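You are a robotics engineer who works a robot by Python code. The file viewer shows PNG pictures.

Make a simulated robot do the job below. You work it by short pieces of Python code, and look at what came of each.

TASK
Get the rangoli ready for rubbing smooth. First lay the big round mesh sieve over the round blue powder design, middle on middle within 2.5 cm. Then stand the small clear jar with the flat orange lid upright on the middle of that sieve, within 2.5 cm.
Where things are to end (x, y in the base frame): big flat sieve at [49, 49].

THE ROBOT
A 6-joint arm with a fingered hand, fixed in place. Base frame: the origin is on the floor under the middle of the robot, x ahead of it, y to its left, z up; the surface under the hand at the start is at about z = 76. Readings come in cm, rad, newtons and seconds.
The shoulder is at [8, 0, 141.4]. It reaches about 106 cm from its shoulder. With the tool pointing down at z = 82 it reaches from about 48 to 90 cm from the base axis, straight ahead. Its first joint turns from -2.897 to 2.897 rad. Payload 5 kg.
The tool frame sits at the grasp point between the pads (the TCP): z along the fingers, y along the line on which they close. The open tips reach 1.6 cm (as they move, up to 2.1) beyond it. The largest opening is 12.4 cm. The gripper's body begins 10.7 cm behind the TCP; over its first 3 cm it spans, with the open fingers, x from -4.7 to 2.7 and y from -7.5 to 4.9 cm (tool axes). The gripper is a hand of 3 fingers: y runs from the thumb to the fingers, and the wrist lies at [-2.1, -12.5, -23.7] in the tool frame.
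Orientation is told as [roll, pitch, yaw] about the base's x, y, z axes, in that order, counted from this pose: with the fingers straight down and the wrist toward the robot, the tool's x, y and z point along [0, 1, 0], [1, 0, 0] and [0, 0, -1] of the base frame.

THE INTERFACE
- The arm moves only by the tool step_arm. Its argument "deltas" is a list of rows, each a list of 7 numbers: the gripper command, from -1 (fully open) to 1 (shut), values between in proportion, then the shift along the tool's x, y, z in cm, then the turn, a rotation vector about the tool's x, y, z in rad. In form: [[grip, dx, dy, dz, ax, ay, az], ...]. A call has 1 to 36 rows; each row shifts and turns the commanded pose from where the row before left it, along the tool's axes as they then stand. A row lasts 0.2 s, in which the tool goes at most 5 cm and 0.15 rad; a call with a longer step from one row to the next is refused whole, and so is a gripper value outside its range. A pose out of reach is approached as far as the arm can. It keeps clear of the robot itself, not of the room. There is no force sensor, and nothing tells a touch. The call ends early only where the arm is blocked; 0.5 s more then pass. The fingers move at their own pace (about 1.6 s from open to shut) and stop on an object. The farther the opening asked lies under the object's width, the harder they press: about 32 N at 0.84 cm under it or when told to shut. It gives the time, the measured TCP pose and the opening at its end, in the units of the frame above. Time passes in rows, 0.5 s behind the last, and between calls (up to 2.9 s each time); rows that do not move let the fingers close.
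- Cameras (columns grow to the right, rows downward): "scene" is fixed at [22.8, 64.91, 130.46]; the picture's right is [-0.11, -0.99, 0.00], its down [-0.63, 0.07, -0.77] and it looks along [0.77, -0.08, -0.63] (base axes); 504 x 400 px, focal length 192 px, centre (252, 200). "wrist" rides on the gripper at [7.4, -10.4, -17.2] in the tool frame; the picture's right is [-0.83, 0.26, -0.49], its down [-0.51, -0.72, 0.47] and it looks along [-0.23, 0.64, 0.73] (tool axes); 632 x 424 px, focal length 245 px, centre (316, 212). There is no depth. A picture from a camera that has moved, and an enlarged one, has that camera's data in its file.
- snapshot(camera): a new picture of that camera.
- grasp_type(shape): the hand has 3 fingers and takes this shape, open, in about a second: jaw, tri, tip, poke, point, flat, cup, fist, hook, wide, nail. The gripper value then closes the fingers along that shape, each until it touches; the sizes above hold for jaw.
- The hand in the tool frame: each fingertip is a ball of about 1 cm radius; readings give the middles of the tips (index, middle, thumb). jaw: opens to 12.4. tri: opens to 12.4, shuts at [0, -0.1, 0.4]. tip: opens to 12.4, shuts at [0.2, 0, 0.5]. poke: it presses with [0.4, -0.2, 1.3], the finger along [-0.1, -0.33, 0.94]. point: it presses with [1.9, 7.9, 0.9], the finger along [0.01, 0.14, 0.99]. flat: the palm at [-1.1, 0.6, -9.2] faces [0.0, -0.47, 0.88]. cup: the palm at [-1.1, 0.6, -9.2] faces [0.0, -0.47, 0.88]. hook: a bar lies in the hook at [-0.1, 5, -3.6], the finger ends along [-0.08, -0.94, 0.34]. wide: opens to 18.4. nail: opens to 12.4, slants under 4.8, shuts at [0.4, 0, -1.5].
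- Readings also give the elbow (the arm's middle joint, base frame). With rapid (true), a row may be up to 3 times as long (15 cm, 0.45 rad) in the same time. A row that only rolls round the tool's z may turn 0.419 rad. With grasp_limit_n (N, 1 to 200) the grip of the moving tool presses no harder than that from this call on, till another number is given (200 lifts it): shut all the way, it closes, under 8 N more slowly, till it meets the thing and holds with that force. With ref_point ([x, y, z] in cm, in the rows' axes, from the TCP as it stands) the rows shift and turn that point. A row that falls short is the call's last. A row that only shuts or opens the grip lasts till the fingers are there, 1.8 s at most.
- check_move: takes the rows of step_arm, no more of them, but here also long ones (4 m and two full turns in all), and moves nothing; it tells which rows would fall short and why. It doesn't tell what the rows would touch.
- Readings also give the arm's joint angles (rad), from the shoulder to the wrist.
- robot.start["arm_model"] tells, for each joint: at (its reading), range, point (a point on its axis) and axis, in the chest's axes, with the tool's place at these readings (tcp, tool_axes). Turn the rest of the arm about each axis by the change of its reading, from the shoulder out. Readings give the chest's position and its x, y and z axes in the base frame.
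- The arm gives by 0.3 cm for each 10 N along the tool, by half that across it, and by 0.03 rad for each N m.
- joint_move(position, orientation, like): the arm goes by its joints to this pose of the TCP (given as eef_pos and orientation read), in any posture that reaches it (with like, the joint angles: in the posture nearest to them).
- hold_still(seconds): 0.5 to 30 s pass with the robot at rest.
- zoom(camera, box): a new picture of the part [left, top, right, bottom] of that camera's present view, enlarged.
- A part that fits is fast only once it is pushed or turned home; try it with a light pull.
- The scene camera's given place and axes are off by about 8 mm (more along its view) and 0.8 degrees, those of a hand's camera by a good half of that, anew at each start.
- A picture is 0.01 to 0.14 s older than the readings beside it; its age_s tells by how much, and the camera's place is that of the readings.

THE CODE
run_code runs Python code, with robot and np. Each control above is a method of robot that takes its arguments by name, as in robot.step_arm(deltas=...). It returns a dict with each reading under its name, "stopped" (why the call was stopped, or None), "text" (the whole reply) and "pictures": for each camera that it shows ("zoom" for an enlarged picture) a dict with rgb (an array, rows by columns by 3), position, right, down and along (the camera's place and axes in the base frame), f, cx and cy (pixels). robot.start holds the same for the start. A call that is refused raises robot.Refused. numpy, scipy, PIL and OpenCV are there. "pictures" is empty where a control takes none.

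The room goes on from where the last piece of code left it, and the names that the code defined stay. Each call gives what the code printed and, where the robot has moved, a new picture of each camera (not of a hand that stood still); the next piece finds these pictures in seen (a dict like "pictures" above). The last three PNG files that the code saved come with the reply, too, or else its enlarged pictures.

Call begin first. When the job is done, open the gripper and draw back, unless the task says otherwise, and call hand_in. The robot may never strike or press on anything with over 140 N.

Request:
begin()

```text
The code runs in /workdir/runs/start0.
t: 0.0
eef_pos: [57.44, 16.68, 103.61]
orientation: [0.001, 0.001, -0.002]
grip_width: 12.36
shape: jaw
fingertips: [[0.85, 7.11, 0.35], [-1.54, 7.22, 0.53], [-0.02, -7.19, 0.2]]
joint angles: [-0.37, 0.22, 0.0, 2.22, -0.227, -1.822, 0.244]
elbow: [20.13, 4.8, 101.77]
chest position: [0.03, 0.04, 141.38]
chest axes: [[1.0, 0.0, 0.0], [0.0, 1.0, 0.0], [0.0, 0.0, 1.0]]
at 0 s; pictures: scene, wrist
```

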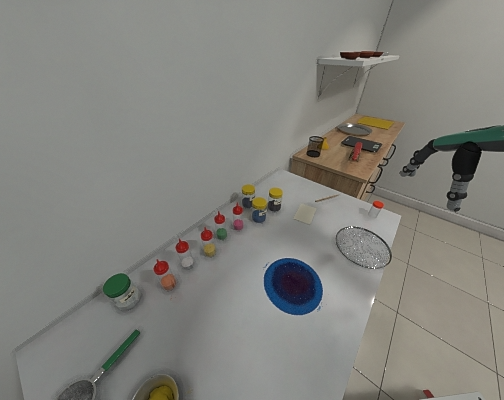

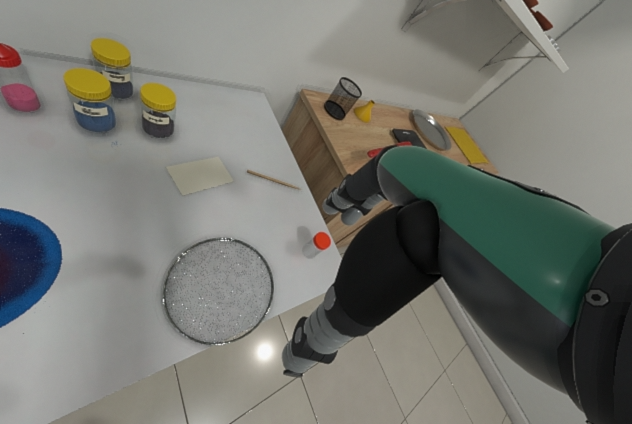

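```python
s=robot.start
for k,v in s.items():
    if k not in('pictures','text'): print(k,v)
for c,p in s['pictures'].items():
    print(c,{k:v for k,v in p.items() if k!='rgb'})
z1=robot.zoom(camera='scene',box=[250,180,420,320])
z2=robot.zoom(camera='wrist',box=[140,200,360,360])
print({k:v for k,v in z1['pictures']['zoom'].items() if k!='rgb'})
```

```text
stopped None
t 0.0
eef_pos [57.44, 16.68, 103.61]
orientation [0.001, 0.001, -0.002]
grip_width 12.36
shape jaw
fingertips [[0.85, 7.11, 0.35], [-1.54, 7.22, 0.53], [-0.02, -7.19, 0.2]]
joint angles [-0.37, 0.22, 0.0, 2.22, -0.227, -1.822, 0.244]
elbow [20.13, 4.8, 101.77]
chest position [0.03, 0.04, 141.38]
chest axes [[1.0, 0.0, 0.0], [0.0, 1.0, 0.0], [0.0, 0.0, 1.0]]
arm_model {'at': [-0.37071, 0.22061, 0.0, 2.21936, -0.22689, -1.82125, 0.24382], 'range': [[-2.86234, 2.86234], [-1.15192, 2.16421], [0.0, 0.0], [0.03491, 2.56563], [-2.86234, 2.86234], [-2.00713, 0.95993], [-3.00197, 3.00197]], 'point': [[8.0, 0.0, 10.69], [8.0, 0.0, 0.02], [10.54, 0.99, -12.13], [20.07, 4.69, -39.61], [29.97, 8.54, -33.17], [45.03, 14.39, -14.05], [49.24, 14.39, -19.64]], 'axis': [[0.0, 0.0, -1.0], [0.3622, -0.9321, 0.0], [0.0, 0.0, 0.0], [0.3622, -0.9321, 0.0], [0.6016, 0.2338, 0.7638], [0.1927, -0.9704, 0.1452], [0.6019, 0.0, -0.7986]], 'slides': [False, False, False, False, False, False, False], 'tcp': [57.51, 16.52, -37.8], 'tool_axes': [[0.0, 1.0, 0.0], [1.0, 0.0, 0.0001], [0.0001, 0.0, -1.0]]}
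scene {'position': array([ 22.8 ,  64.91, 130.46]), 'right': array([-0.1078, -0.9942,  0.    ]), 'down': array([-0.6284,  0.0681, -0.7749]), 'along': array([ 0.7704, -0.0835, -0.632 ]), 'f': 191.5, 'cx': 252.0, 'cy': 200.0, 'age_s': 0.061}
wrist {'position': array([ 47.09,  23.88, 120.85]), 'right': array([ 0.2612, -0.8305,  0.4919]), 'down': array([-0.7216, -0.5065, -0.4718]), 'along': array([ 0.641 , -0.2317, -0.7317]), 'f': 244.7, 'cx': 316.0, 'cy': 212.0, 'age_s': 0.022}
{'position': array([ 22.8 ,  64.91, 130.46]), 'right': array([-0.1078, -0.9942,  0.    ]), 'down': array([-0.6284,  0.0681, -0.7749]), 'along': array([ 0.7704, -0.0835, -0.632 ]), 'f': 547.2, 'cx': 14.9, 'cy': 57.1, 'age_s': 0.061}
at 0 s; pictures: 002_zoom.png, 003_zoom.png
```

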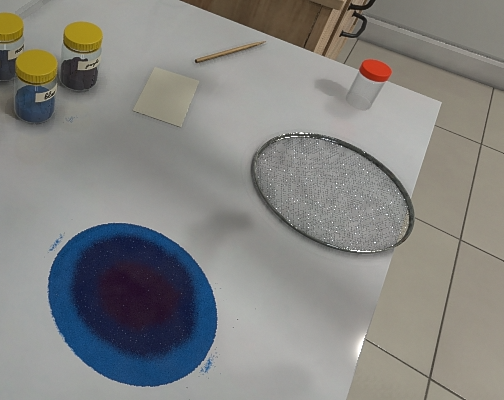

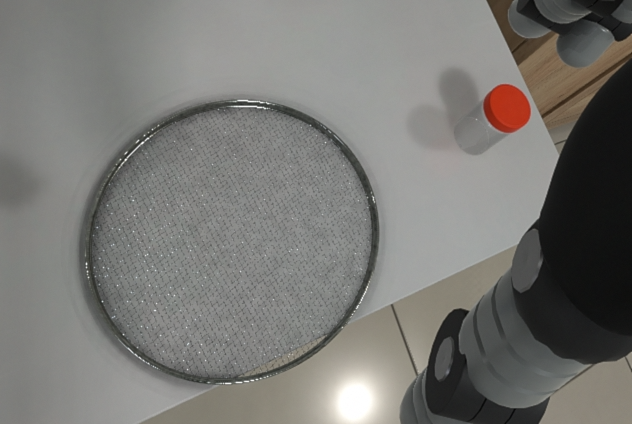

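```python
from PIL import Image
import cv2
def ray(p,u,v):
    d=p['along']+p['right']*(u-p['cx'])/p['f']+p['down']*(v-p['cy'])/p['f']
    return np.array(p['position']),d/np.linalg.norm(d)
def hit(p,u,v,z=76):
    o,d=ray(p,u,v); return o+d*(z-o[2])/d[2]
def proj(p,X):
    r=np.array(X)-p['position']; z=r@p['along']
    return np.array([p['cx']+p['f']*(r@p['right'])/z,p['cy']+p['f']*(r@p['down'])/z])
def tri(*obs):
    A=np.zeros((3,3));b=np.zeros(3)
    for p,u,v in obs:
        o,d=ray(p,u,v);M=np.eye(3)-np.outer(d,d);A+=M;b+=M@o
    X=np.linalg.solve(A,b)
    return X,[round(float(np.linalg.norm(np.cross(X-ray(p,u,v)[0],ray(p,u,v)[1]))),2) for p,u,v in obs]
np.set_printoptions(precision=2,suppress=True)
A=z1['pictures']['zoom'];B=z2['pictures']['zoom']
print('lid',tri((A,375,69),(B,508,107)))
print('stick',tri((A,196,61),(s['pictures']['wrist'],247,171)))
print('card',tri((A,183,126),(s['pictures']['wrist'],183,195)))
for u,v in [(252,170),(300,133),(414,215),(370,252),(290,228),(370,158)]: print('sieve A',hit(A,u,v,77))
for u,v in [(87,250),(245,101),(379,225),(225,383),(330,340),(130,150)]: print('sieve B',hit(B,u,v,77))
for u,v in [(49,280),(120,223),(217,320),(150,386),(135,298)]: print('blue',hit(A,u,v,76))
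print('edge',hit(A,441,102),hit(A,347,399),hit(B,140,423),hit(B,510,247))
z3=robot.zoom(camera='scene',box=[325,190,409,274])
z4=robot.zoom(camera='wrist',box=[190,290,290,360])
```

```text
lid (array([76.87,  7.18, 79.62]), [0.26, 0.26])
stick (array([86.88, 28.89, 74.79]), [0.21, 0.21])
card (array([73.08, 35.95, 74.89]), [0.12, 0.12])
sieve A [62.9  31.14 77.  ]
sieve A [68.13 22.11 77.  ]
sieve A [54.69 15.61 77.  ]
sieve A [50.86 23.44 77.  ]
sieve A [54.6  30.53 77.  ]
sieve A [63.13 15.5  77.  ]
sieve B [55.72 28.1  77.  ]
sieve B [68.14 25.2  77.  ]
sieve B [64.54 12.92 77.  ]
sieve B [52.37 17.78 77.  ]
sieve B [56.58 13.05 77.  ]
sieve B [61.72 29.43 77.  ]
blue [51.98 58.15 76.  ]
blue [57.93 48.97 76.  ]
blue [46.05 42.24 76.  ]
blue [40.96 50.62 76.  ]
blue [49.11 49.7  76.  ]
edge [72.51 -1.8  76.  ] [38.04 33.47 76.  ] [49.34 20.81 76.  ] [68.09  2.1  76.  ]
at 0 s; pictures: 004_zoom.png, 005_zoom.png
```

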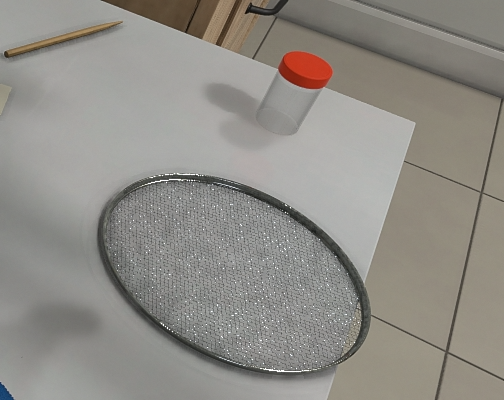

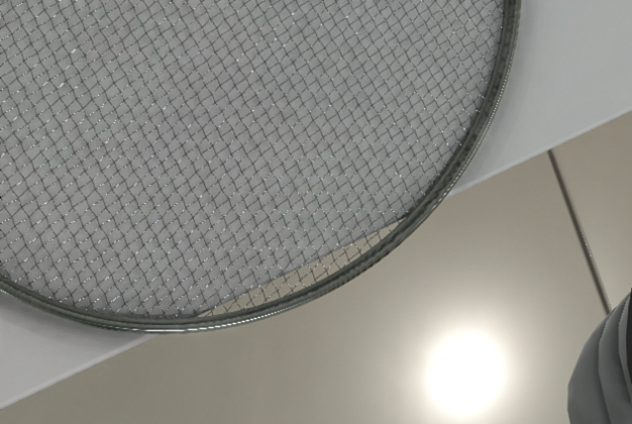

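```python
from scipy.spatial.transform import Rotation as Rot
from scipy.optimize import least_squares
R0=np.array([[0,1,0],[1,0,0],[0,0,-1.]]).T
def Rof(o): return Rot.from_euler('xyz',o).as_matrix()@R0
def oof(R): return Rot.from_matrix(R@R0.T).as_euler('xyz')
last=dict(s); G=-1.0
cmdP=np.array(s['eef_pos'],float); cmdR=Rof(s['orientation'])
def rows_to(P,R,g,step=3.0,rstep=0.1,P0=None,Rs=None):
    P0=np.array(last['eef_pos'],float) if P0 is None else P0
    Rs=Rof(last['orientation']) if Rs is None else Rs
    rv=Rot.from_matrix(Rs.T@R).as_rotvec(); d=np.array(P,float)-P0
    n=int(max(1,np.ceil(np.linalg.norm(d)/step),np.ceil(np.linalg.norm(rv)/rstep)))
    rows=[];Rc=Rs.copy()
    for i in range(n):
        rows.append([float(g)]+list(map(float,Rc.T@d/n))+list(map(float,rv/n)))
        Rc=Rc@Rot.from_rotvec(rv/n).as_matrix()
    return rows
def show(r):
    print('t',r['t'],'pos',r['eef_pos'],'ori',r['orientation'],'w',r['grip_width'],'stop',r['stopped'],'q',r['joint angles'],'tips',r['fingertips'])
def step(rows,**kw):
    global last
    for i in range(0,len(rows),36):
        last=robot.step_arm(deltas=rows[i:i+36],**kw)
        if last['stopped']: break
    show(last); return last
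def go(P,R=None,g=None,step_=3.0,rstep=0.1,**kw):
    global G
    if g is not None: G=g
    if R is None: R=Rof(last['orientation'])
    return step(rows_to(P,R,G,step_,rstep),**kw)
am=s['arm_model'];C=np.array(s['chest position'])
def fk(q,pts=False):
    R=np.eye(3);t=np.zeros(3);out=[]
    for i in range(7):
        a=np.array(am['axis'][i]);p=np.array(am['point'][i])
        out.append(R@p+t+C)
        if np.linalg.norm(a)<.5: continue
        Ri=Rot.from_rotvec(a/np.linalg.norm(a)*(q[i]-am['at'][i])).as_matrix()
        t=R@(p-Ri@p)+t;R=R@Ri
    P=R@np.array(am['tcp'])+t+C;Rt=R@np.array(am['tool_axes']).T
    return (P,Rt,out) if pts else (P,Rt)
idx=[0,1,3,4,5,6];lo=np.array([am['range'][i][0] for i in idx]);hi=np.array([am['range'][i][1] for i in idx])
def ik(P,R,q0=None):
    q0=np.array(last['joint angles'] if q0 is None else q0,float)
    def f(x):
        q=np.zeros(7);q[idx]=x;p,r=fk(q)
        return np.r_[p-P,30*Rot.from_matrix(r.T@R).as_rotvec()]
    r=least_squares(f,np.clip(q0[idx],lo+1e-3,hi-1e-3),bounds=(lo,hi))
    q=np.zeros(7);q[idx]=r.x
    return q,round(float(np.linalg.norm(r.fun)),2)
views=[]
def snap():
    r=robot.snapshot(camera='wrist');p=r['pictures']['wrist']
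    p['P']=np.array(last['eef_pos']);p['R']=Rof(last['orientation']);views.append(p);return p
p=dict(s['pictures']['wrist']);p['P']=cmdP;p['R']=cmdR;views.append(p)
for P in [(57,17,90),(55,12,88),(50,40,90),(49,49,80),(77,7,79)]:
    for yaw in [-0.8,-0.4,0,0.4,0.8,1.2]:
        print(P,yaw,ik(np.array(P),Rof([0,0,yaw])))
print(robot.check_move(deltas=rows_to((56,14,90),Rof([0,0,0.3]),-1))['text'])
```

```text
(57, 17, 90) -0.8 (array([-0.56,  0.17,  0.  ,  1.85, -0.65, -1.81,  1.13]), 0.0)
(57, 17, 90) -0.4 (array([-0.5 ,  0.08,  0.  ,  1.97, -0.49, -1.6 ,  0.77]), 0.0)
(57, 17, 90) 0 (array([-0.39,  0.03,  0.  ,  2.03, -0.23, -1.45,  0.34]), 0.0)
(57, 17, 90) 0.4 (array([-0.26,  0.03,  0.  ,  2.03,  0.09, -1.42, -0.13]), 0.0)
(57, 17, 90) 0.8 (array([-0.15,  0.09,  0.  ,  1.95,  0.37, -1.51, -0.57]), 0.0)
(57, 17, 90) 1.2 (array([-0.1 ,  0.19,  0.  ,  1.83,  0.57, -1.67, -0.94]), 0.0)
(55, 12, 88) -0.8 (array([-0.49,  0.06,  0.  ,  1.94, -0.63, -1.75,  1.09]), 0.0)
(55, 12, 88) -0.4 (array([-0.41, -0.03,  0.  ,  2.04, -0.45, -1.53,  0.71]), 0.0)
(55, 12, 88) 0 (array([-0.28, -0.07,  0.  ,  2.08, -0.17, -1.38,  0.26]), 0.0)
(55, 12, 88) 0.4 (array([-0.14, -0.06,  0.  ,  2.06,  0.16, -1.38, -0.24]), 0.0)
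(55, 12, 88) 0.8 (array([-0.04,  0.02,  0.  ,  1.98,  0.43, -1.51, -0.68]), 0.0)
(55, 12, 88) 1.2 (array([ 0.01,  0.12,  0.  ,  1.86,  0.6 , -1.69, -1.04]), 0.0)
(50, 40, 90) -0.8 (array([-0.98,  0.43,  0.  ,  1.47, -0.69, -1.96,  1.53]), 0.0)
(50, 40, 90) -0.4 (array([-0.97,  0.32,  0.  ,  1.65, -0.64, -1.77,  1.17]), 0.0)
(50, 40, 90) 0 (array([-0.91,  0.22,  0.  ,  1.79, -0.49, -1.57,  0.8 ]), 0.0)
(50, 40, 90) 0.4 (array([-0.81,  0.17,  0.  ,  1.86, -0.25, -1.43,  0.37]), 0.0)
(50, 40, 90) 0.8 (array([-0.7 ,  0.17,  0.  ,  1.86,  0.06, -1.38, -0.09]), 0.0)
(50, 40, 90) 1.2 (array([-0.61,  0.22,  0.  ,  1.78,  0.34, -1.45, -0.53]), 0.0)
(49, 49, 80) -0.8 (array([-1.07,  0.64,  0.  ,  0.86, -0.62, -1.69,  1.86]), 0.0)
(49, 49, 80) -0.4 (array([-1.07,  0.47,  0.  ,  1.14, -0.64, -1.54,  1.46]), 0.0)
(49, 49, 80) 0 (array([-1.02,  0.35,  0.  ,  1.33, -0.56, -1.34,  1.06]), 0.0)
(49, 49, 80) 0.4 (array([-0.95,  0.27,  0.  ,  1.44, -0.35, -1.16,  0.6 ]), 0.0)
(49, 49, 80) 0.8 (array([-0.85,  0.25,  0.  ,  1.47, -0.03, -1.07,  0.06]), 0.0)
(49, 49, 80) 1.2 (array([-0.76,  0.3 ,  0.  ,  1.4 ,  0.29, -1.12, -0.49]), 0.0)
(77, 7, 79) -0.8 (array([-0.24,  0.51,  0.  ,  1.05, -0.58, -1.25,  1.14]), 0.0)
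(77, 7, 79) -0.4 (array([-0.17,  0.42,  0.  ,  1.19, -0.38, -1.08,  0.66]), 0.0)
(77, 7, 79) 0 (array([-0.09,  0.4 ,  0.  ,  1.23, -0.06, -0.98,  0.1 ]), 0.0)
(77, 7, 79) 0.4 (array([-0.  ,  0.44,  0.  ,  1.16,  0.28, -1.01, -0.47]), 0.0)
(77, 7, 79) 0.8 (array([ 0.06,  0.56,  0.  ,  0.97,  0.53, -1.13, -0.99]), 0.0)
(77, 7, 79) 1.2 (array([ 0.08,  0.76,  0.  ,  0.61,  0.66, -1.24, -1.46]), 0.0)
every row is in reach
fingertips at the last pose, as now bent (base frame): [[62.6, 16.8, 89.6], [63.4, 14.4, 89.5], [49.2, 11.7, 89.7]]
at 0 s; pictures: scene, wrist
```

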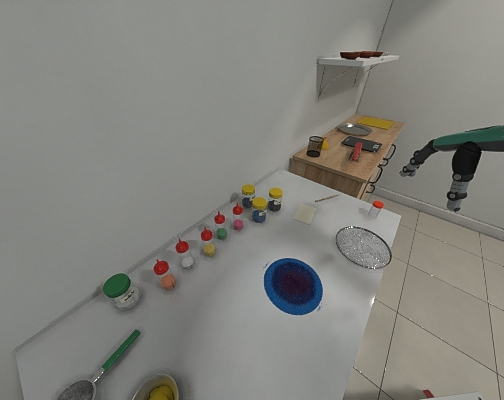

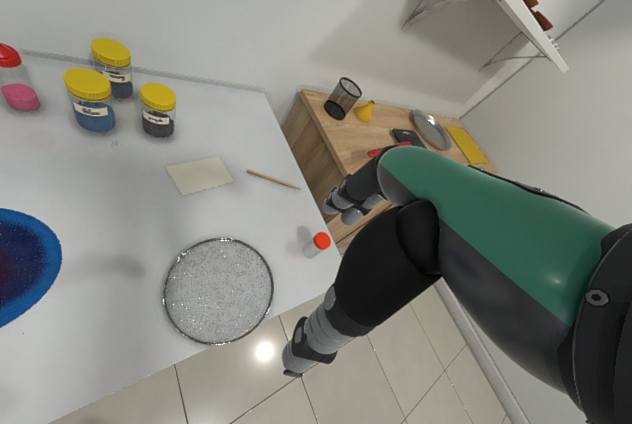

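```python
def save(p,n): Image.fromarray(np.asarray(p['rgb']).astype(np.uint8)).save(n)
go((54,14,90),Rof([0,0,0.3]));save(snap(),'v1.png')
go((60,26,92),Rof([0,0,0.0]));save(snap(),'v2.png')
go((50,42,94),Rof([0,0,0.5]));save(snap(),'v3.png')
```

```text
t 1.5 pos [54.02, 14.04, 89.93] ori [-0.002, -0.001, 0.306] w 12.36 stop None q [-0.234, -0.059, 0.0, 2.128, 0.042, -1.424, -0.065] tips [[0.85, 7.11, 0.35], [-1.54, 7.22, 0.53], [-0.02, -7.19, 0.2]]
t 3.0 pos [60.11, 25.88, 91.97] ori [-0.003, 0.005, -0.003] w 12.37 stop None q [-0.541, 0.201, 0.0, 1.873, -0.318, -1.511, 0.469] tips [[0.85, 7.11, 0.35], [-1.54, 7.22, 0.53], [-0.02, -7.19, 0.2]]
t 4.8 pos [50.0, 41.94, 93.94] ori [-0.002, -0.004, 0.497] w 12.37 stop None q [-0.817, 0.229, 0.0, 1.89, -0.194, -1.496, 0.272] tips [[0.85, 7.11, 0.35], [-1.54, 7.22, 0.53], [-0.02, -7.19, 0.2]]
at 5 s; pictures: scene, wrist, v1.png, v2.png, v3.png
```

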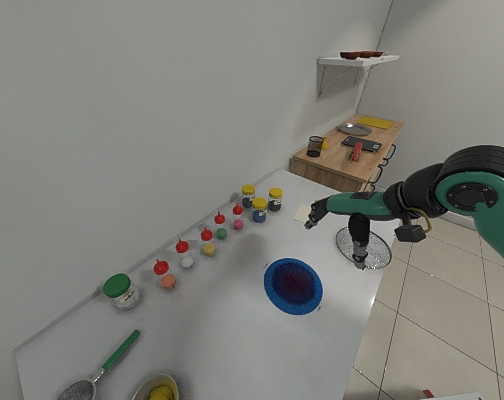

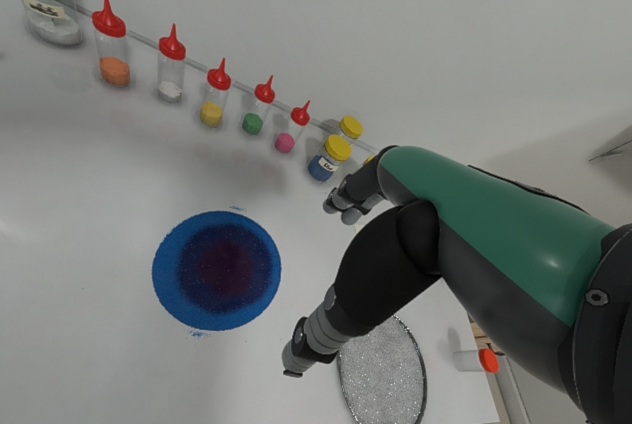

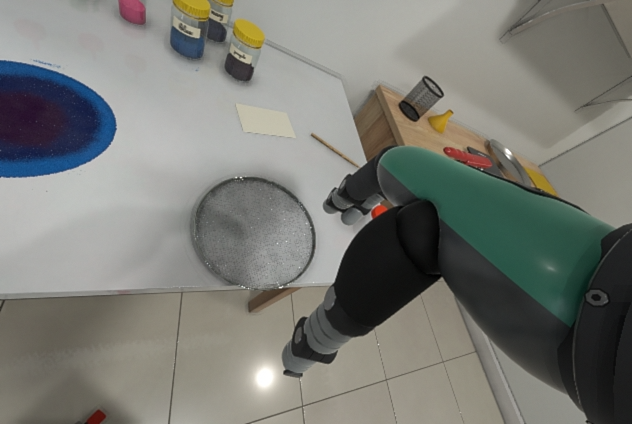

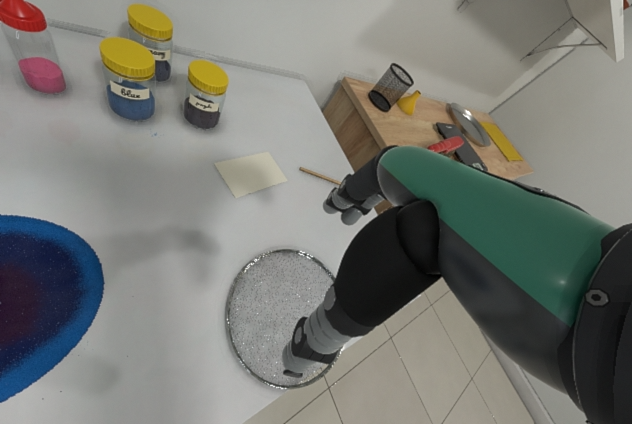

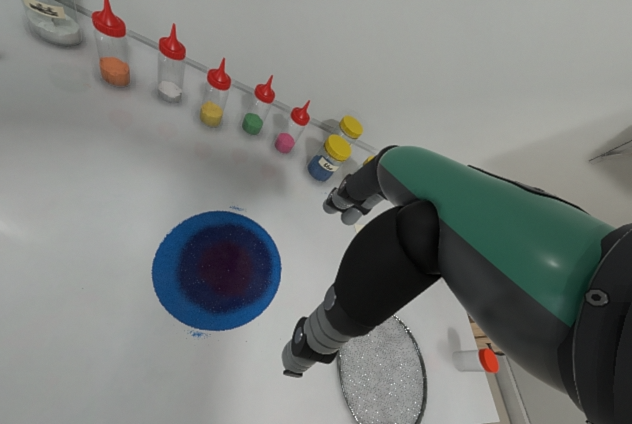

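```python
def crop(p,box,k,n):
    im=Image.fromarray(np.asarray(p['rgb']).astype(np.uint8)).crop(box);im=im.resize((im.width*k,im.height*k),Image.BICUBIC);im.save(n)
card=[[(166,167),(219,156),(233,181),(183,195)],[(236,104),(286,112),(296,137),(241,131)],[(214,163),(268,151),(287,180),(236,198)]]
for j in range(4): print(tri(*[(views[i],*card[i][j]) for i in range(3)]))
def bluecont(p):
    im=np.asarray(p['rgb']).astype(int)
    m=((im[...,2]-im[...,0]>35)|((im.sum(2)<150)&(im[...,2]>im[...,1]+5))).astype(np.uint8)
    cs,_=cv2.findContours(m,cv2.RETR_EXTERNAL,cv2.CHAIN_APPROX_NONE)
    c=max(cs,key=cv2.contourArea)[:,0,:].astype(float)
    return c[(c[:,0]>2)&(c[:,1]>2)&(c[:,1]<420)]+0.5
conts=[(v,bluecont(v)) for v in views]
def hits(p,c,z):
    d=p['along'][None]+np.outer((c[:,0]-p['cx'])/p['f'],p['right'])+np.outer((c[:,1]-p['cy'])/p['f'],p['down'])
    return p['position']+d*((z-p['position'][2])/d[:,2])[:,None]
def fitc(conts,x0,fixz=None):
    def f(x):
        z=x[3] if fixz is None else fixz
        return np.concatenate([np.linalg.norm(hits(p,c,z)[:,:2]-x[:2],axis=1)-x[2] for p,c in conts])
    r=least_squares(f,x0,loss='soft_l1',f_scale=0.2);return r.x,r.fun.std()
print(fitc(conts,[49,49,8,76]))
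for c in conts: print(fitc([c],[49,49,8,76],76))
print('scene',fitc([(A,bluecont(A))],[49,49,8,76],76))
go((55,20,85),Rof([0,0,0.3]));p=snap()
z5=robot.zoom(camera='wrist',box=[150,170,370,370])
```

```text
(array([76.3 , 41.47, 75.93]), [0.07, 0.08, 0.05])
(array([85.2 , 35.61, 76.32]), [0.16, 0.13, 0.04])
(array([81.21, 29.93, 76.48]), [0.06, 0.07, 0.05])
(array([72.18, 35.72, 76.36]), [0.21, 0.32, 0.12])
(array([49.77, 48.88,  8.57, 75.67]), np.float64(0.12271055578126662))
(array([49.63, 48.58,  8.5 , 76.  ]), np.float64(0.03246570149242618))
(array([49.77, 48.54,  8.44, 76.  ]), np.float64(0.045281192415819266))
(array([49.63, 48.6 ,  8.53, 76.  ]), np.float64(0.027658540578190796))
(array([49.76, 48.98,  8.48, 76.  ]), np.float64(0.05008829608124768))
scene (array([49.44, 50.05,  8.47, 76.  ]), np.float64(0.048199610429834935))
t 7.1 pos [55.12, 19.96, 85.04] ori [0.006, -0.003, 0.306] w 12.37 stop None q [-0.372, -0.031, 0.0, 1.955, -0.037, -1.274, 0.068] tips [[0.85, 7.11, 0.35], [-1.54, 7.22, 0.53], [-0.02, -7.19, 0.2]]
at 7 s; pictures: scene, wrist, 017_zoom.png
```

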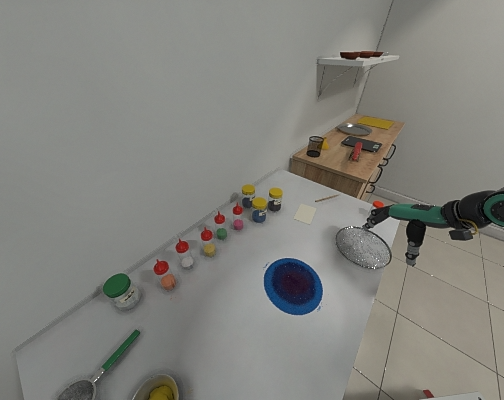

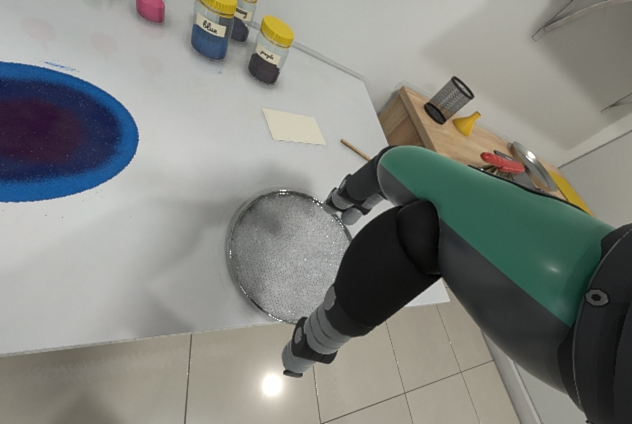

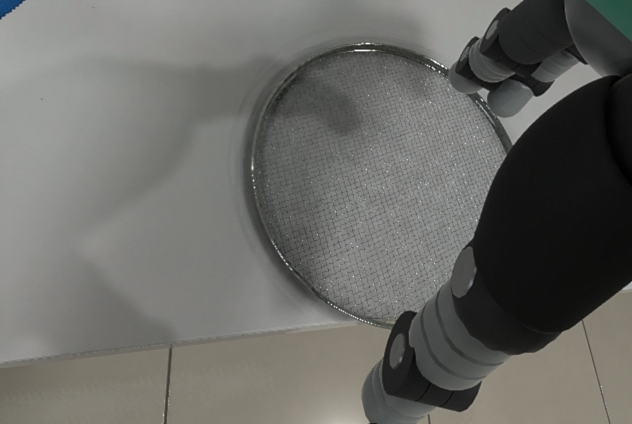

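```python
Rv=Rof([0,-0.6,0.5])
print(ik(np.array([55,12,86]),Rv))
print(robot.check_move(deltas=rows_to((55,12,86),Rv,-1))['text'])
go((54,14,89),Rof([0,0,0.4]))
go((55,12,86),Rv);p=snap();print(p['position'])
c=proj(p,[60,21.5,76.5]);print(c)
z6=robot.zoom(camera='wrist',box=[int(c[0]-110),int(c[1]-70),int(c[0]+110),int(c[1]+78)])
```

```text
(array([ 0.05, -0.33,  0.  ,  1.95,  0.95, -0.65, -1.03]), 0.0)
would fall short: row 7 (row 7: the arm would meet the robot's body; short by 1.1 cm and 0.087 rad; no clear posture reaches the last pose from here; it does with the tool turned by [-0.122, 0.227, 0.0] rad about the base axes)
fingertips at the last pose, as now bent (base frame): [[59.9, 15.7, 89.7], [61.2, 13.6, 89.7], [49.8, 9.2, 81.8]]
t 8.2 pos [53.98, 14.14, 89.11] ori [-0.001, 0.002, 0.396] w 12.37 stop None q [-0.206, -0.059, 0.0, 2.1, 0.113, -1.407, -0.173] tips [[0.85, 7.11, 0.35], [-1.54, 7.22, 0.53], [-0.02, -7.19, 0.2]]
t 10.0 pos [54.88, 12.07, 86.13] ori [0.003, -0.539, 0.488] w 12.37 stop None q [0.024, -0.319, 0.0, 1.983, 0.794, -0.695, -0.869] tips [[0.85, 7.11, 0.35], [-1.54, 7.22, 0.53], [-0.02, -7.19, 0.2]]
[35.83 10.12 95.72]
[234.2  255.98]
at 10 s; pictures: scene, wrist, 023_zoom.png
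```

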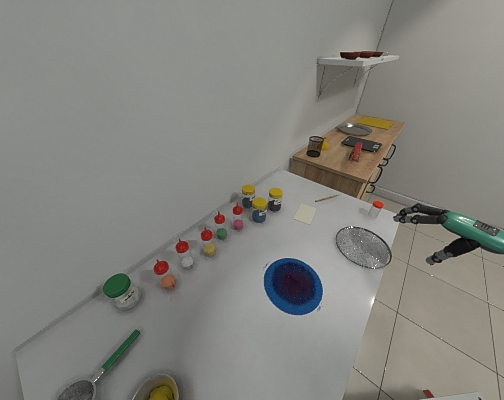

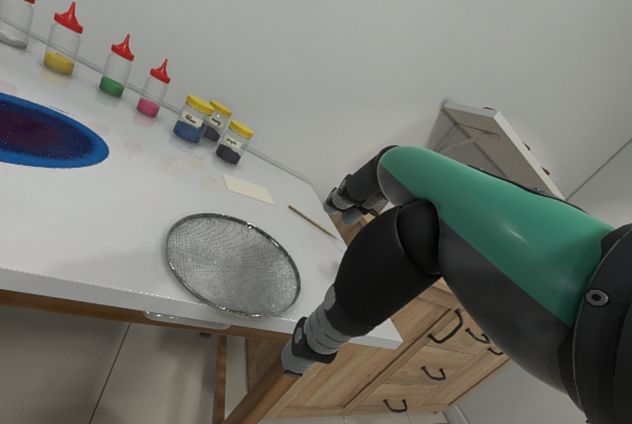

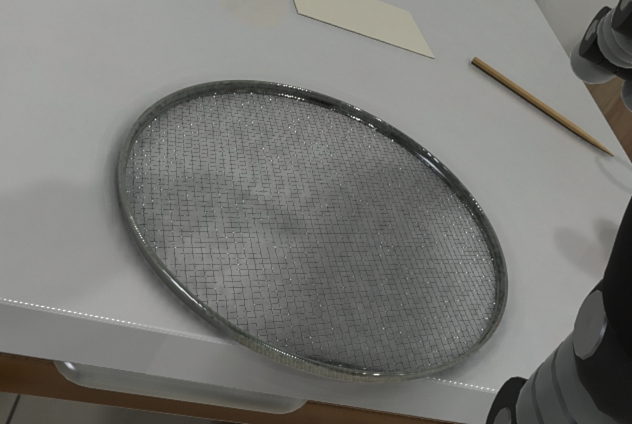

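```python
z7=robot.zoom(camera='wrist',box=[160,200,250,260])
z8=robot.zoom(camera='wrist',box=[205,270,305,337])
z9=robot.zoom(camera='wrist',box=[225,205,315,295])
```

```text
at 10 s; pictures: 025_zoom.png, 026_zoom.png, 027_zoom.png
```

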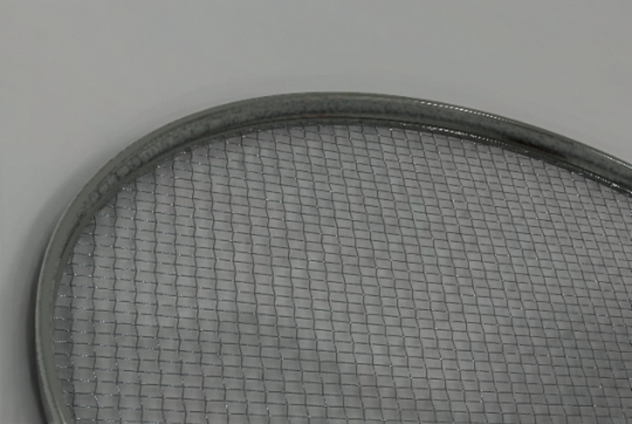

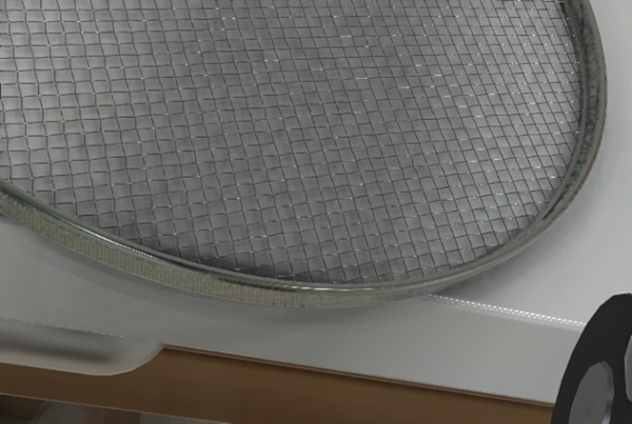

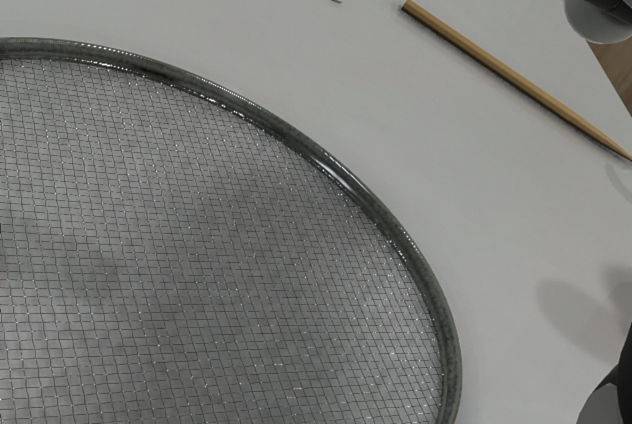

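```python
from scipy.ndimage import map_coordinates,gaussian_filter
def projN(p,X):
    r=np.array(X)-p['position']; z=r@p['along']
    return np.c_[p['cx']+p['f']*(r@p['right'])/z,p['cy']+p['f']*(r@p['down'])/z]
th=np.linspace(0,2*np.pi,180,endpoint=False)
def circ(c,r,z): return np.c_[c[0]+r*np.cos(th),c[1]+r*np.sin(th),np.full_like(th,z)]
def overlay(p,curves,n,k=2):
    im=cv2.resize(np.asarray(p['rgb']).astype(np.uint8),None,fx=k,fy=k,interpolation=cv2.INTER_CUBIC)
    cols=[(255,0,0),(0,255,0),(0,100,255),(255,255,0)]
    for X,col in zip(curves,cols):
        for u,v in projN(p,X): cv2.circle(im,(int(round(u*k)),int(round(v*k))),1,col,-1)
    Image.fromarray(im).save(n)
Z6=z6['pictures']['zoom']
pts6=np.array([(240,80),(180,89),(140,115),(300,89),(360,111),(420,146),(470,193),(500,243),(508,280),(116,170),(160,280),(240,344),(300,369),(370,382),(440,371),(485,339)],float)
ptsB=np.array([(85,250),(245,99),(381,225),(225,385),(332,340),(128,148),(340,138),(130,350)],float)
def sil(p,pts,x):
    c=x[:2];r=x[2];h=x[3]
    out=[]
    for u,v in pts:
        ds=[np.linalg.norm(hit(p,u,v,z)[:2]-c)-r for z in np.linspace(76,76+h,6)]
        out.append(min(ds))
    return np.array(out)
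for nm,p,pts in [('low',Z6,pts6)]:
    r=least_squares(lambda x:sil(p,pts,x),[60,21,8.7,1]);print(nm,r.x,r.fun)
x6=r.x
r=least_squares(lambda x:sil(B,ptsB,np.r_[x,1.0]),[60,21,8.7]);print(r.x,r.fun)
# wall height on the near and far sides
Z8=z8['pictures']['zoom'];Z7=z7['pictures']['zoom']
overlay(Z6,[circ(x6,x6[2],76),circ(x6,x6[2],76+x6[3])],'o1.png')
overlay(Z8,[circ(x6,x6[2],76),circ(x6,x6[2],76+x6[3])],'o2.png')
overlay(Z7,[circ(x6,x6[2],76),circ(x6,x6[2],76+x6[3])],'o3.png')
```

```text
low [61.25 21.09  8.97  0.35] [ 0.01  0.04  0.03 -0.09 -0.15  0.    0.11  0.12  0.08  0.02  0.04  0.04
 -0.01 -0.03 -0.11 -0.11]
[60.66 20.79  8.85] [ 0.04 -0.01  0.07  0.01 -0.01  0.03 -0.06 -0.07]
at 10 s; pictures: o1.png, o2.png, o3.png
```

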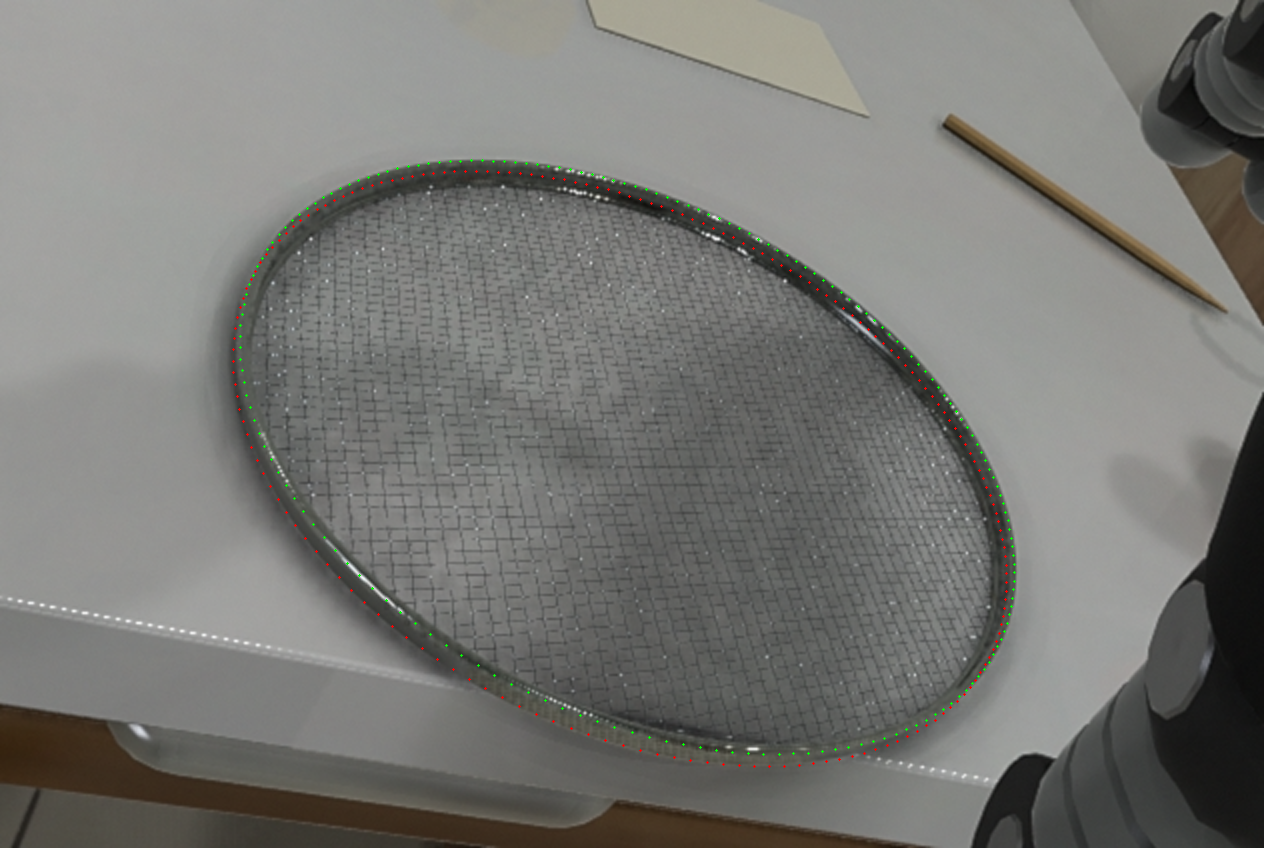

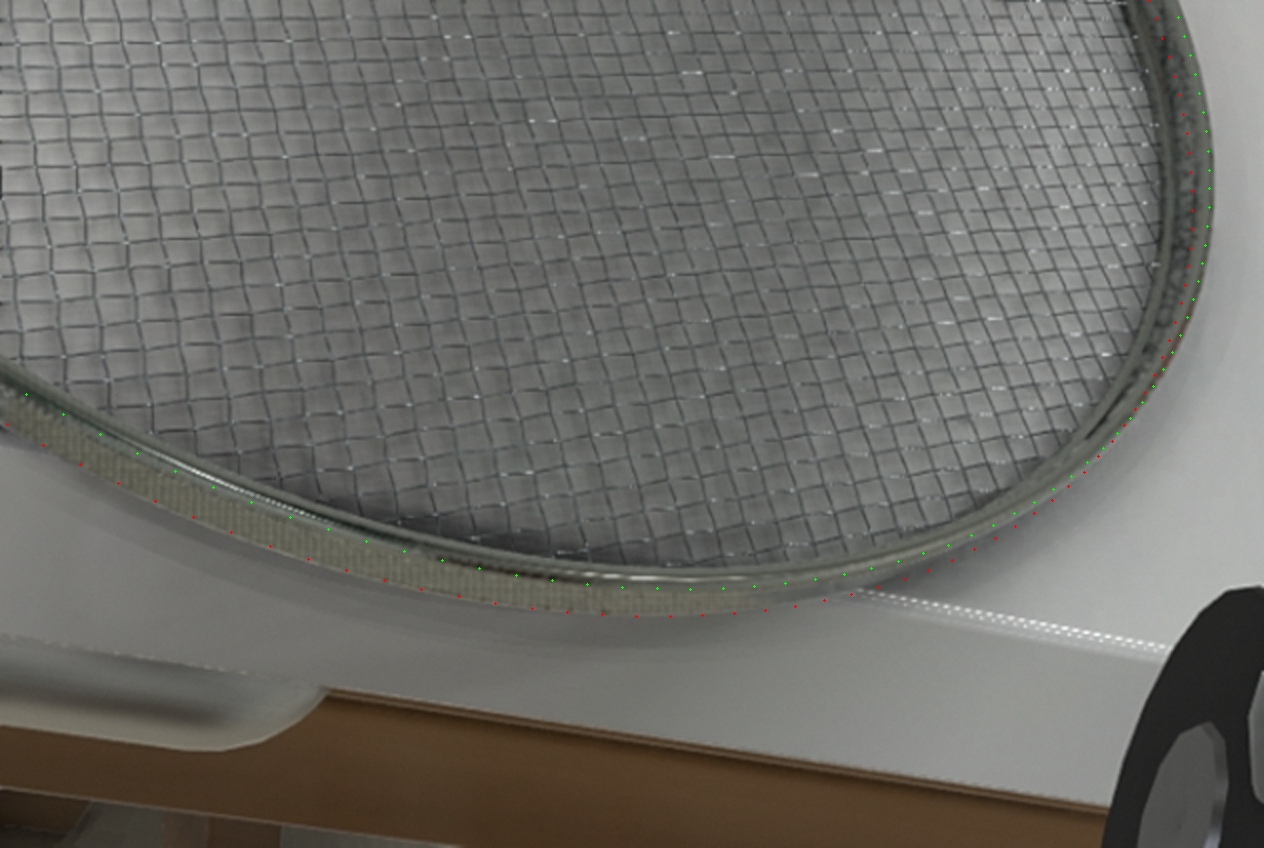

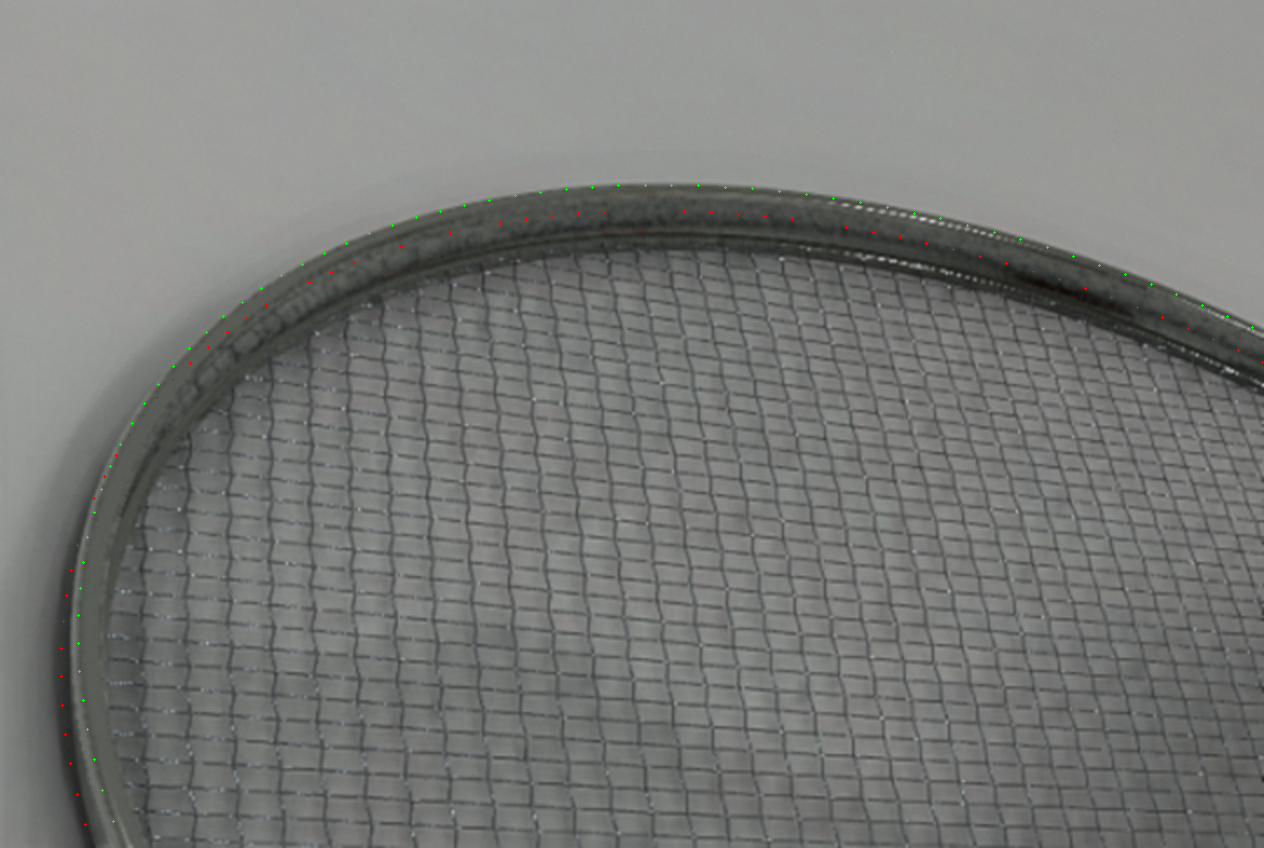

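```python
def ok(rows):
    t=robot.check_move(deltas=rows)['text']
    if 'every row is in reach' not in t: print(t);return False
    return True
def go(P,R=None,g=None,step_=3.0,rstep=0.1,**kw):
    global G
    if R is None: R=Rof(last['orientation'])
    gg=G if g is None else g
    rows=rows_to(P,R,gg,step_,rstep)
    if not ok(rows[:36]): raise RuntimeError('check failed')
    G=gg
    return step(rows,**kw)
go((56,16,92),Rof([0,-0.2,0.6]))
go((60.7,20.8,92),Rof([0,0,0.78]))
last=robot.grasp_type(shape='wide');show(last)
for g in [-0.95,-0.9,-0.8,-0.6,-1]:
    step([[g,0,0,0,0,0,0]]*2)
p=snap()
```

```text
t 11.3 pos [56.02, 15.82, 92.25] ori [-0.003, -0.201, 0.6] w 12.37 stop None q [-0.133, -0.073, 0.0, 2.119, 0.358, -1.274, -0.435] tips [[0.85, 7.11, 0.35], [-1.54, 7.22, 0.53], [-0.02, -7.19, 0.2]]
t 12.5 pos [60.79, 21.01, 91.8] ori [0.001, 0.004, 0.78] w 12.37 stop None q [-0.232, 0.208, 0.0, 1.861, 0.319, -1.504, -0.475] tips [[0.85, 7.11, 0.35], [-1.54, 7.22, 0.53], [-0.02, -7.19, 0.2]]
t 13.4 pos [60.78, 20.99, 91.82] ori [0.002, 0.001, 0.78] w 18.15 stop None q [-0.23, 0.206, 0.0, 1.862, 0.321, -1.503, -0.475] tips [[0.85, 10.07, -1.78], [-1.63, 9.92, -1.55], [0.16, -10.3, -1.89]]
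t 14.1 pos [60.77, 20.99, 91.81] ori [0.002, 0.001, 0.78] w 18.0 stop None q [-0.23, 0.206, 0.0, 1.862, 0.321, -1.503, -0.475] tips [[0.87, 9.77, -1.65], [-1.63, 9.92, -1.55], [0.03, -10.17, -1.83]]
t 15.3 pos [60.78, 20.99, 91.81] ori [0.002, 0.001, 0.78] w 17.32 stop None q [-0.23, 0.206, 0.0, 1.862, 0.321, -1.503, -0.475] tips [[0.83, 9.61, -1.46], [-1.64, 9.73, -1.42], [0.16, -9.78, -1.62]]
t 16.8 pos [60.78, 20.99, 91.81] ori [0.002, 0.001, 0.78] w 16.59 stop None q [-0.23, 0.206, 0.0, 1.862, 0.321, -1.503, -0.475] tips [[0.84, 9.12, -1.04], [-1.59, 9.24, -0.91], [0.04, -9.26, -0.93]]
t 18.4 pos [60.78, 20.99, 91.81] ori [0.002, 0.001, 0.78] w 14.64 stop None q [-0.23, 0.206, 0.0, 1.862, 0.321, -1.503, -0.475] tips [[0.94, 7.7, -0.14], [-1.63, 8.15, -0.09], [-0.04, -7.76, -0.21]]
t 19.8 pos [60.78, 20.99, 91.81] ori [0.002, 0.001, 0.78] w 18.38 stop None q [-0.23, 0.206, 0.0, 1.862, 0.321, -1.503, -0.475] tips [[0.95, 10.09, -1.93], [-1.62, 10.21, -1.86], [-0.01, -10.21, -2.03]]
at 20 s; pictures: scene, wrist
```

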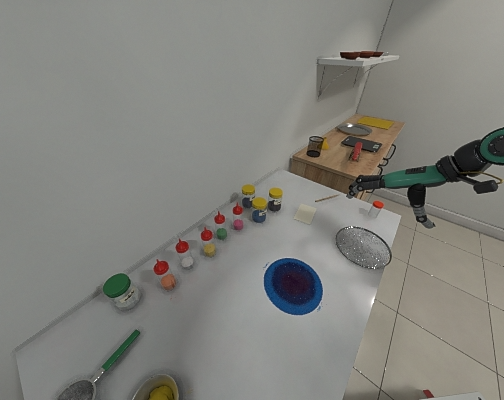

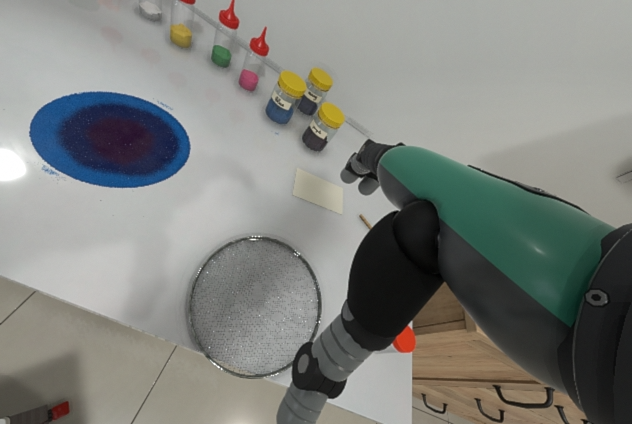

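```python
def zoomw(box):
    p=robot.zoom(camera='wrist',box=box)['pictures']['zoom'];p['P']=np.array(last['eef_pos']);p['R']=Rof(last['orientation']);return p
Z10=zoomw([160,225,400,386])
Z11=zoomw([320,125,410,205])
def rel(p): 
    return p['R'].T@(p['position']-p['P']), p['R'].T@np.c_[p['right'],p['down'],p['along']]
for v in views: print(rel(v)[0],rel(v)[1][:,2])
def subblue(p):
    im=np.asarray(p['rgb']).astype(float);sig=im[...,2]-im[...,0]
    c=bluecont(p);return c
conts=[(v,bluecont(v)) for v in views]
def corr(p,x):
    M=np.c_[p['right'],p['down'],p['along']]
    M2=M@Rot.from_rotvec(x[3:6]).as_matrix()
    q=dict(p);q['position']=p['position']+M@x[:3];q['right'],q['down'],q['along']=M2.T
    return q
def corners(p,guess):
    g=cv2.cvtColor(np.asarray(p['rgb']).astype(np.uint8),cv2.COLOR_RGB2LAB)[...,2].astype(np.float32)
    g=cv2.GaussianBlur(g,(0,0),0.8)
    # fit 4 edges
    guess=np.array(guess,float);lines=[]
    for i in range(4):
        a,b=guess[i],guess[(i+1)%4];t=(b-a)/np.linalg.norm(b-a);n=np.array([-t[1],t[0]]);P=[]
        for k in np.linspace(.15,.85,15):
            o=a+(b-a)*k;ss=np.linspace(-4,4,33);pp=o+ss[:,None]*n
            v=map_coordinates(g,[pp[:,1]-.5,pp[:,0]-.5],order=1);d=np.abs(np.gradient(v));w=np.clip(d-d.max()*.4,0,None)
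            P.append(o+n*(w@ss)/w.sum())
        P=np.array(P);m=P.mean(0);u=np.linalg.svd(P-m)[2][0];lines.append((m,u))
    out=[]
    for i in range(4):
        (m1,u1),(m2,u2)=lines[i-1],lines[i];k=np.linalg.solve(np.c_[u1,-u2],m2-m1);out.append(m1+k[0]*u1)
    return np.array(out)
CW=np.array([[76.3,41.47,76],[85.2,35.6,76],[81.2,29.9,76],[72.2,35.7,76]])
cobs=[]
for i in [0,1,2,4,5,6]:
    c=corners(views[i],projN(views[i],CW));c=corners(views[i],c);cobs.append((views[i],c));print(i,c.round(1).tolist())
def resid(x):
    zt=x[6];r=[]
    for p,c in conts:
        q=corr(p,x);c=c[::6];H=hits(q,c,zt+x[10]);r.append((np.linalg.norm(H[:,:2]-x[7:9],axis=1)-x[9])/0.15/np.sqrt(len(c)/8))
    W=np.c_[x[11:19].reshape(4,2),np.full(4,zt+0.03)]
    for p,c in cobs: r.append(((projN(corr(p,x),W)-c)/1.0).ravel())
    r.append(x[:3]/0.35);r.append(x[3:6]/0.007);r.append([x[10]/0.1,(zt-76)/0.5])
    return np.concatenate(r)
x0=np.r_[np.zeros(6),76,49.7,48.7,8.5,0,CW[:,:2].ravel()]
r=least_squares(resid,x0,loss='soft_l1');XC=r.x;print(np.round(XC[:11],4).tolist(),r.fun.std(),resid(x0).std())
print(np.sqrt(np.diag(np.linalg.inv(r.jac.T@r.jac)))[:11].round(4).tolist())
```

```text
[  7.2  -10.38 -17.22] [-0.23  0.64  0.73]
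[  7.35 -10.37 -17.4 ] [-0.23  0.64  0.73]
[  7.27 -10.43 -17.29] [-0.23  0.64  0.73]
[  7.4  -10.33 -17.27] [-0.23  0.64  0.73]
[  7.29 -10.31 -17.28] [-0.23  0.64  0.73]
[  7.26 -10.3  -17.31] [-0.23  0.64  0.73]
[  7.44 -10.39 -17.36] [-0.23  0.64  0.73]
0 [[165.5, 166.6], [218.4, 156.6], [234.3, 181.4], [182.2, 196.1]]
1 [[234.7, 103.0], [286.5, 112.8], [296.5, 138.3], [243.5, 131.8]]
2 [[213.5, 163.2], [268.3, 151.5], [288.0, 180.6], [235.2, 198.6]]
4 [[262.1, 108.2], [314.0, 117.3], [327.0, 145.4], [272.9, 139.6]]
5 [[222.3, 172.6], [266.8, 189.1], [275.2, 205.5], [227.7, 189.6]]
6 [[297.0, 167.5], [343.2, 188.5], [342.4, 215.0], [292.3, 195.1]]
[-0.3039, -0.1508, -0.4935, 0.0015, -0.0019, 0.0035, 76.0174, 49.4525, 49.3666, 8.5666, -0.0576] 0.22990242387314058 0.5631999779775996
[0.1751, 0.1759, 0.1691, 0.0031, 0.0034, 0.0022, 0.191, 0.1042, 0.1256, 0.0354, 0.0967]
at 20 s; pictures: 040_zoom.png, 041_zoom.png
```

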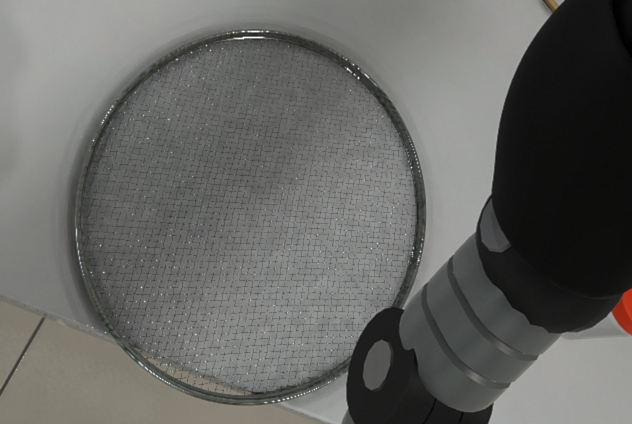

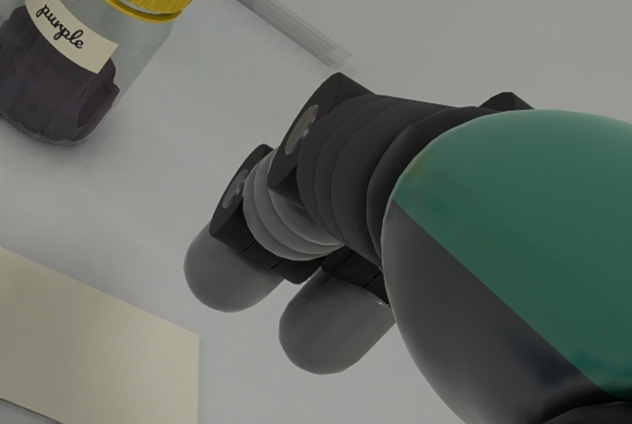

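```python
pts10=np.array([(76,228),(90,146),(150,64),(255,29),(340,53),(405,122),(426,205),(240,405),(310,392),(165,386),(112,335),(86,288)],float)
obs=[(corr(B,XC),ptsB),(corr(Z6,XC),pts6),(corr(Z10,XC),pts10)]
def f(x): return np.concatenate([sil(p,pts,x) for p,pts in obs])
r=least_squares(f,[60.7,21,8.8,.7]);print(r.x,r.fun.round(2));SV=r.x
for p,pts in obs:
    r=least_squares(lambda x:sil(p,pts,np.r_[x,0.7]),[60,21,8.7]);print(r.x,r.fun.std())
def tipsW(r=None):
    r=last if r is None else r
    return np.array(r['eef_pos'])+np.array(r['fingertips'])@Rof(r['orientation']).T
def ball(p,c,rad=1.0):
    d=c-p['position'];d/=np.linalg.norm(d);a=np.cross(d,[0,0,1.]);a/=np.linalg.norm(a);b=np.cross(d,a)
    return c+rad*(np.outer(np.cos(th[::3]),a)+np.outer(np.sin(th[::3]),b))
q=corr(Z11,XC);overlay(q,[ball(q,t) for t in tipsW()[:2]],'o1.png')
q=corr(Z10,XC);overlay(q,[circ(SV,SV[2],76),circ(SV,SV[2],76+SV[3])],'o2.png')
q=corr(views[-1],XC);overlay(q,[ball(q,t) for t in tipsW()],'o3.png')
```

```text
[60.72 21.42  9.01  0.42] [ 0.02 -0.06  0.14  0.13  0.09 -0.04 -0.06  0.02  0.04  0.05  0.02 -0.06
 -0.14 -0.02  0.06  0.08  0.03 -0.02 -0.05 -0.04 -0.09 -0.09 -0.15 -0.13
 -0.03  0.01  0.07  0.    0.02  0.08  0.02  0.03 -0.    0.09 -0.02  0.01]
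[60.59 21.36  8.98] 0.04117522747671527
[60.5  21.35  8.78] 0.0945193407168528
[60.64 21.4   8.95] 0.03816416043267997
at 20 s; pictures: o1.png, o2.png, o3.png
```

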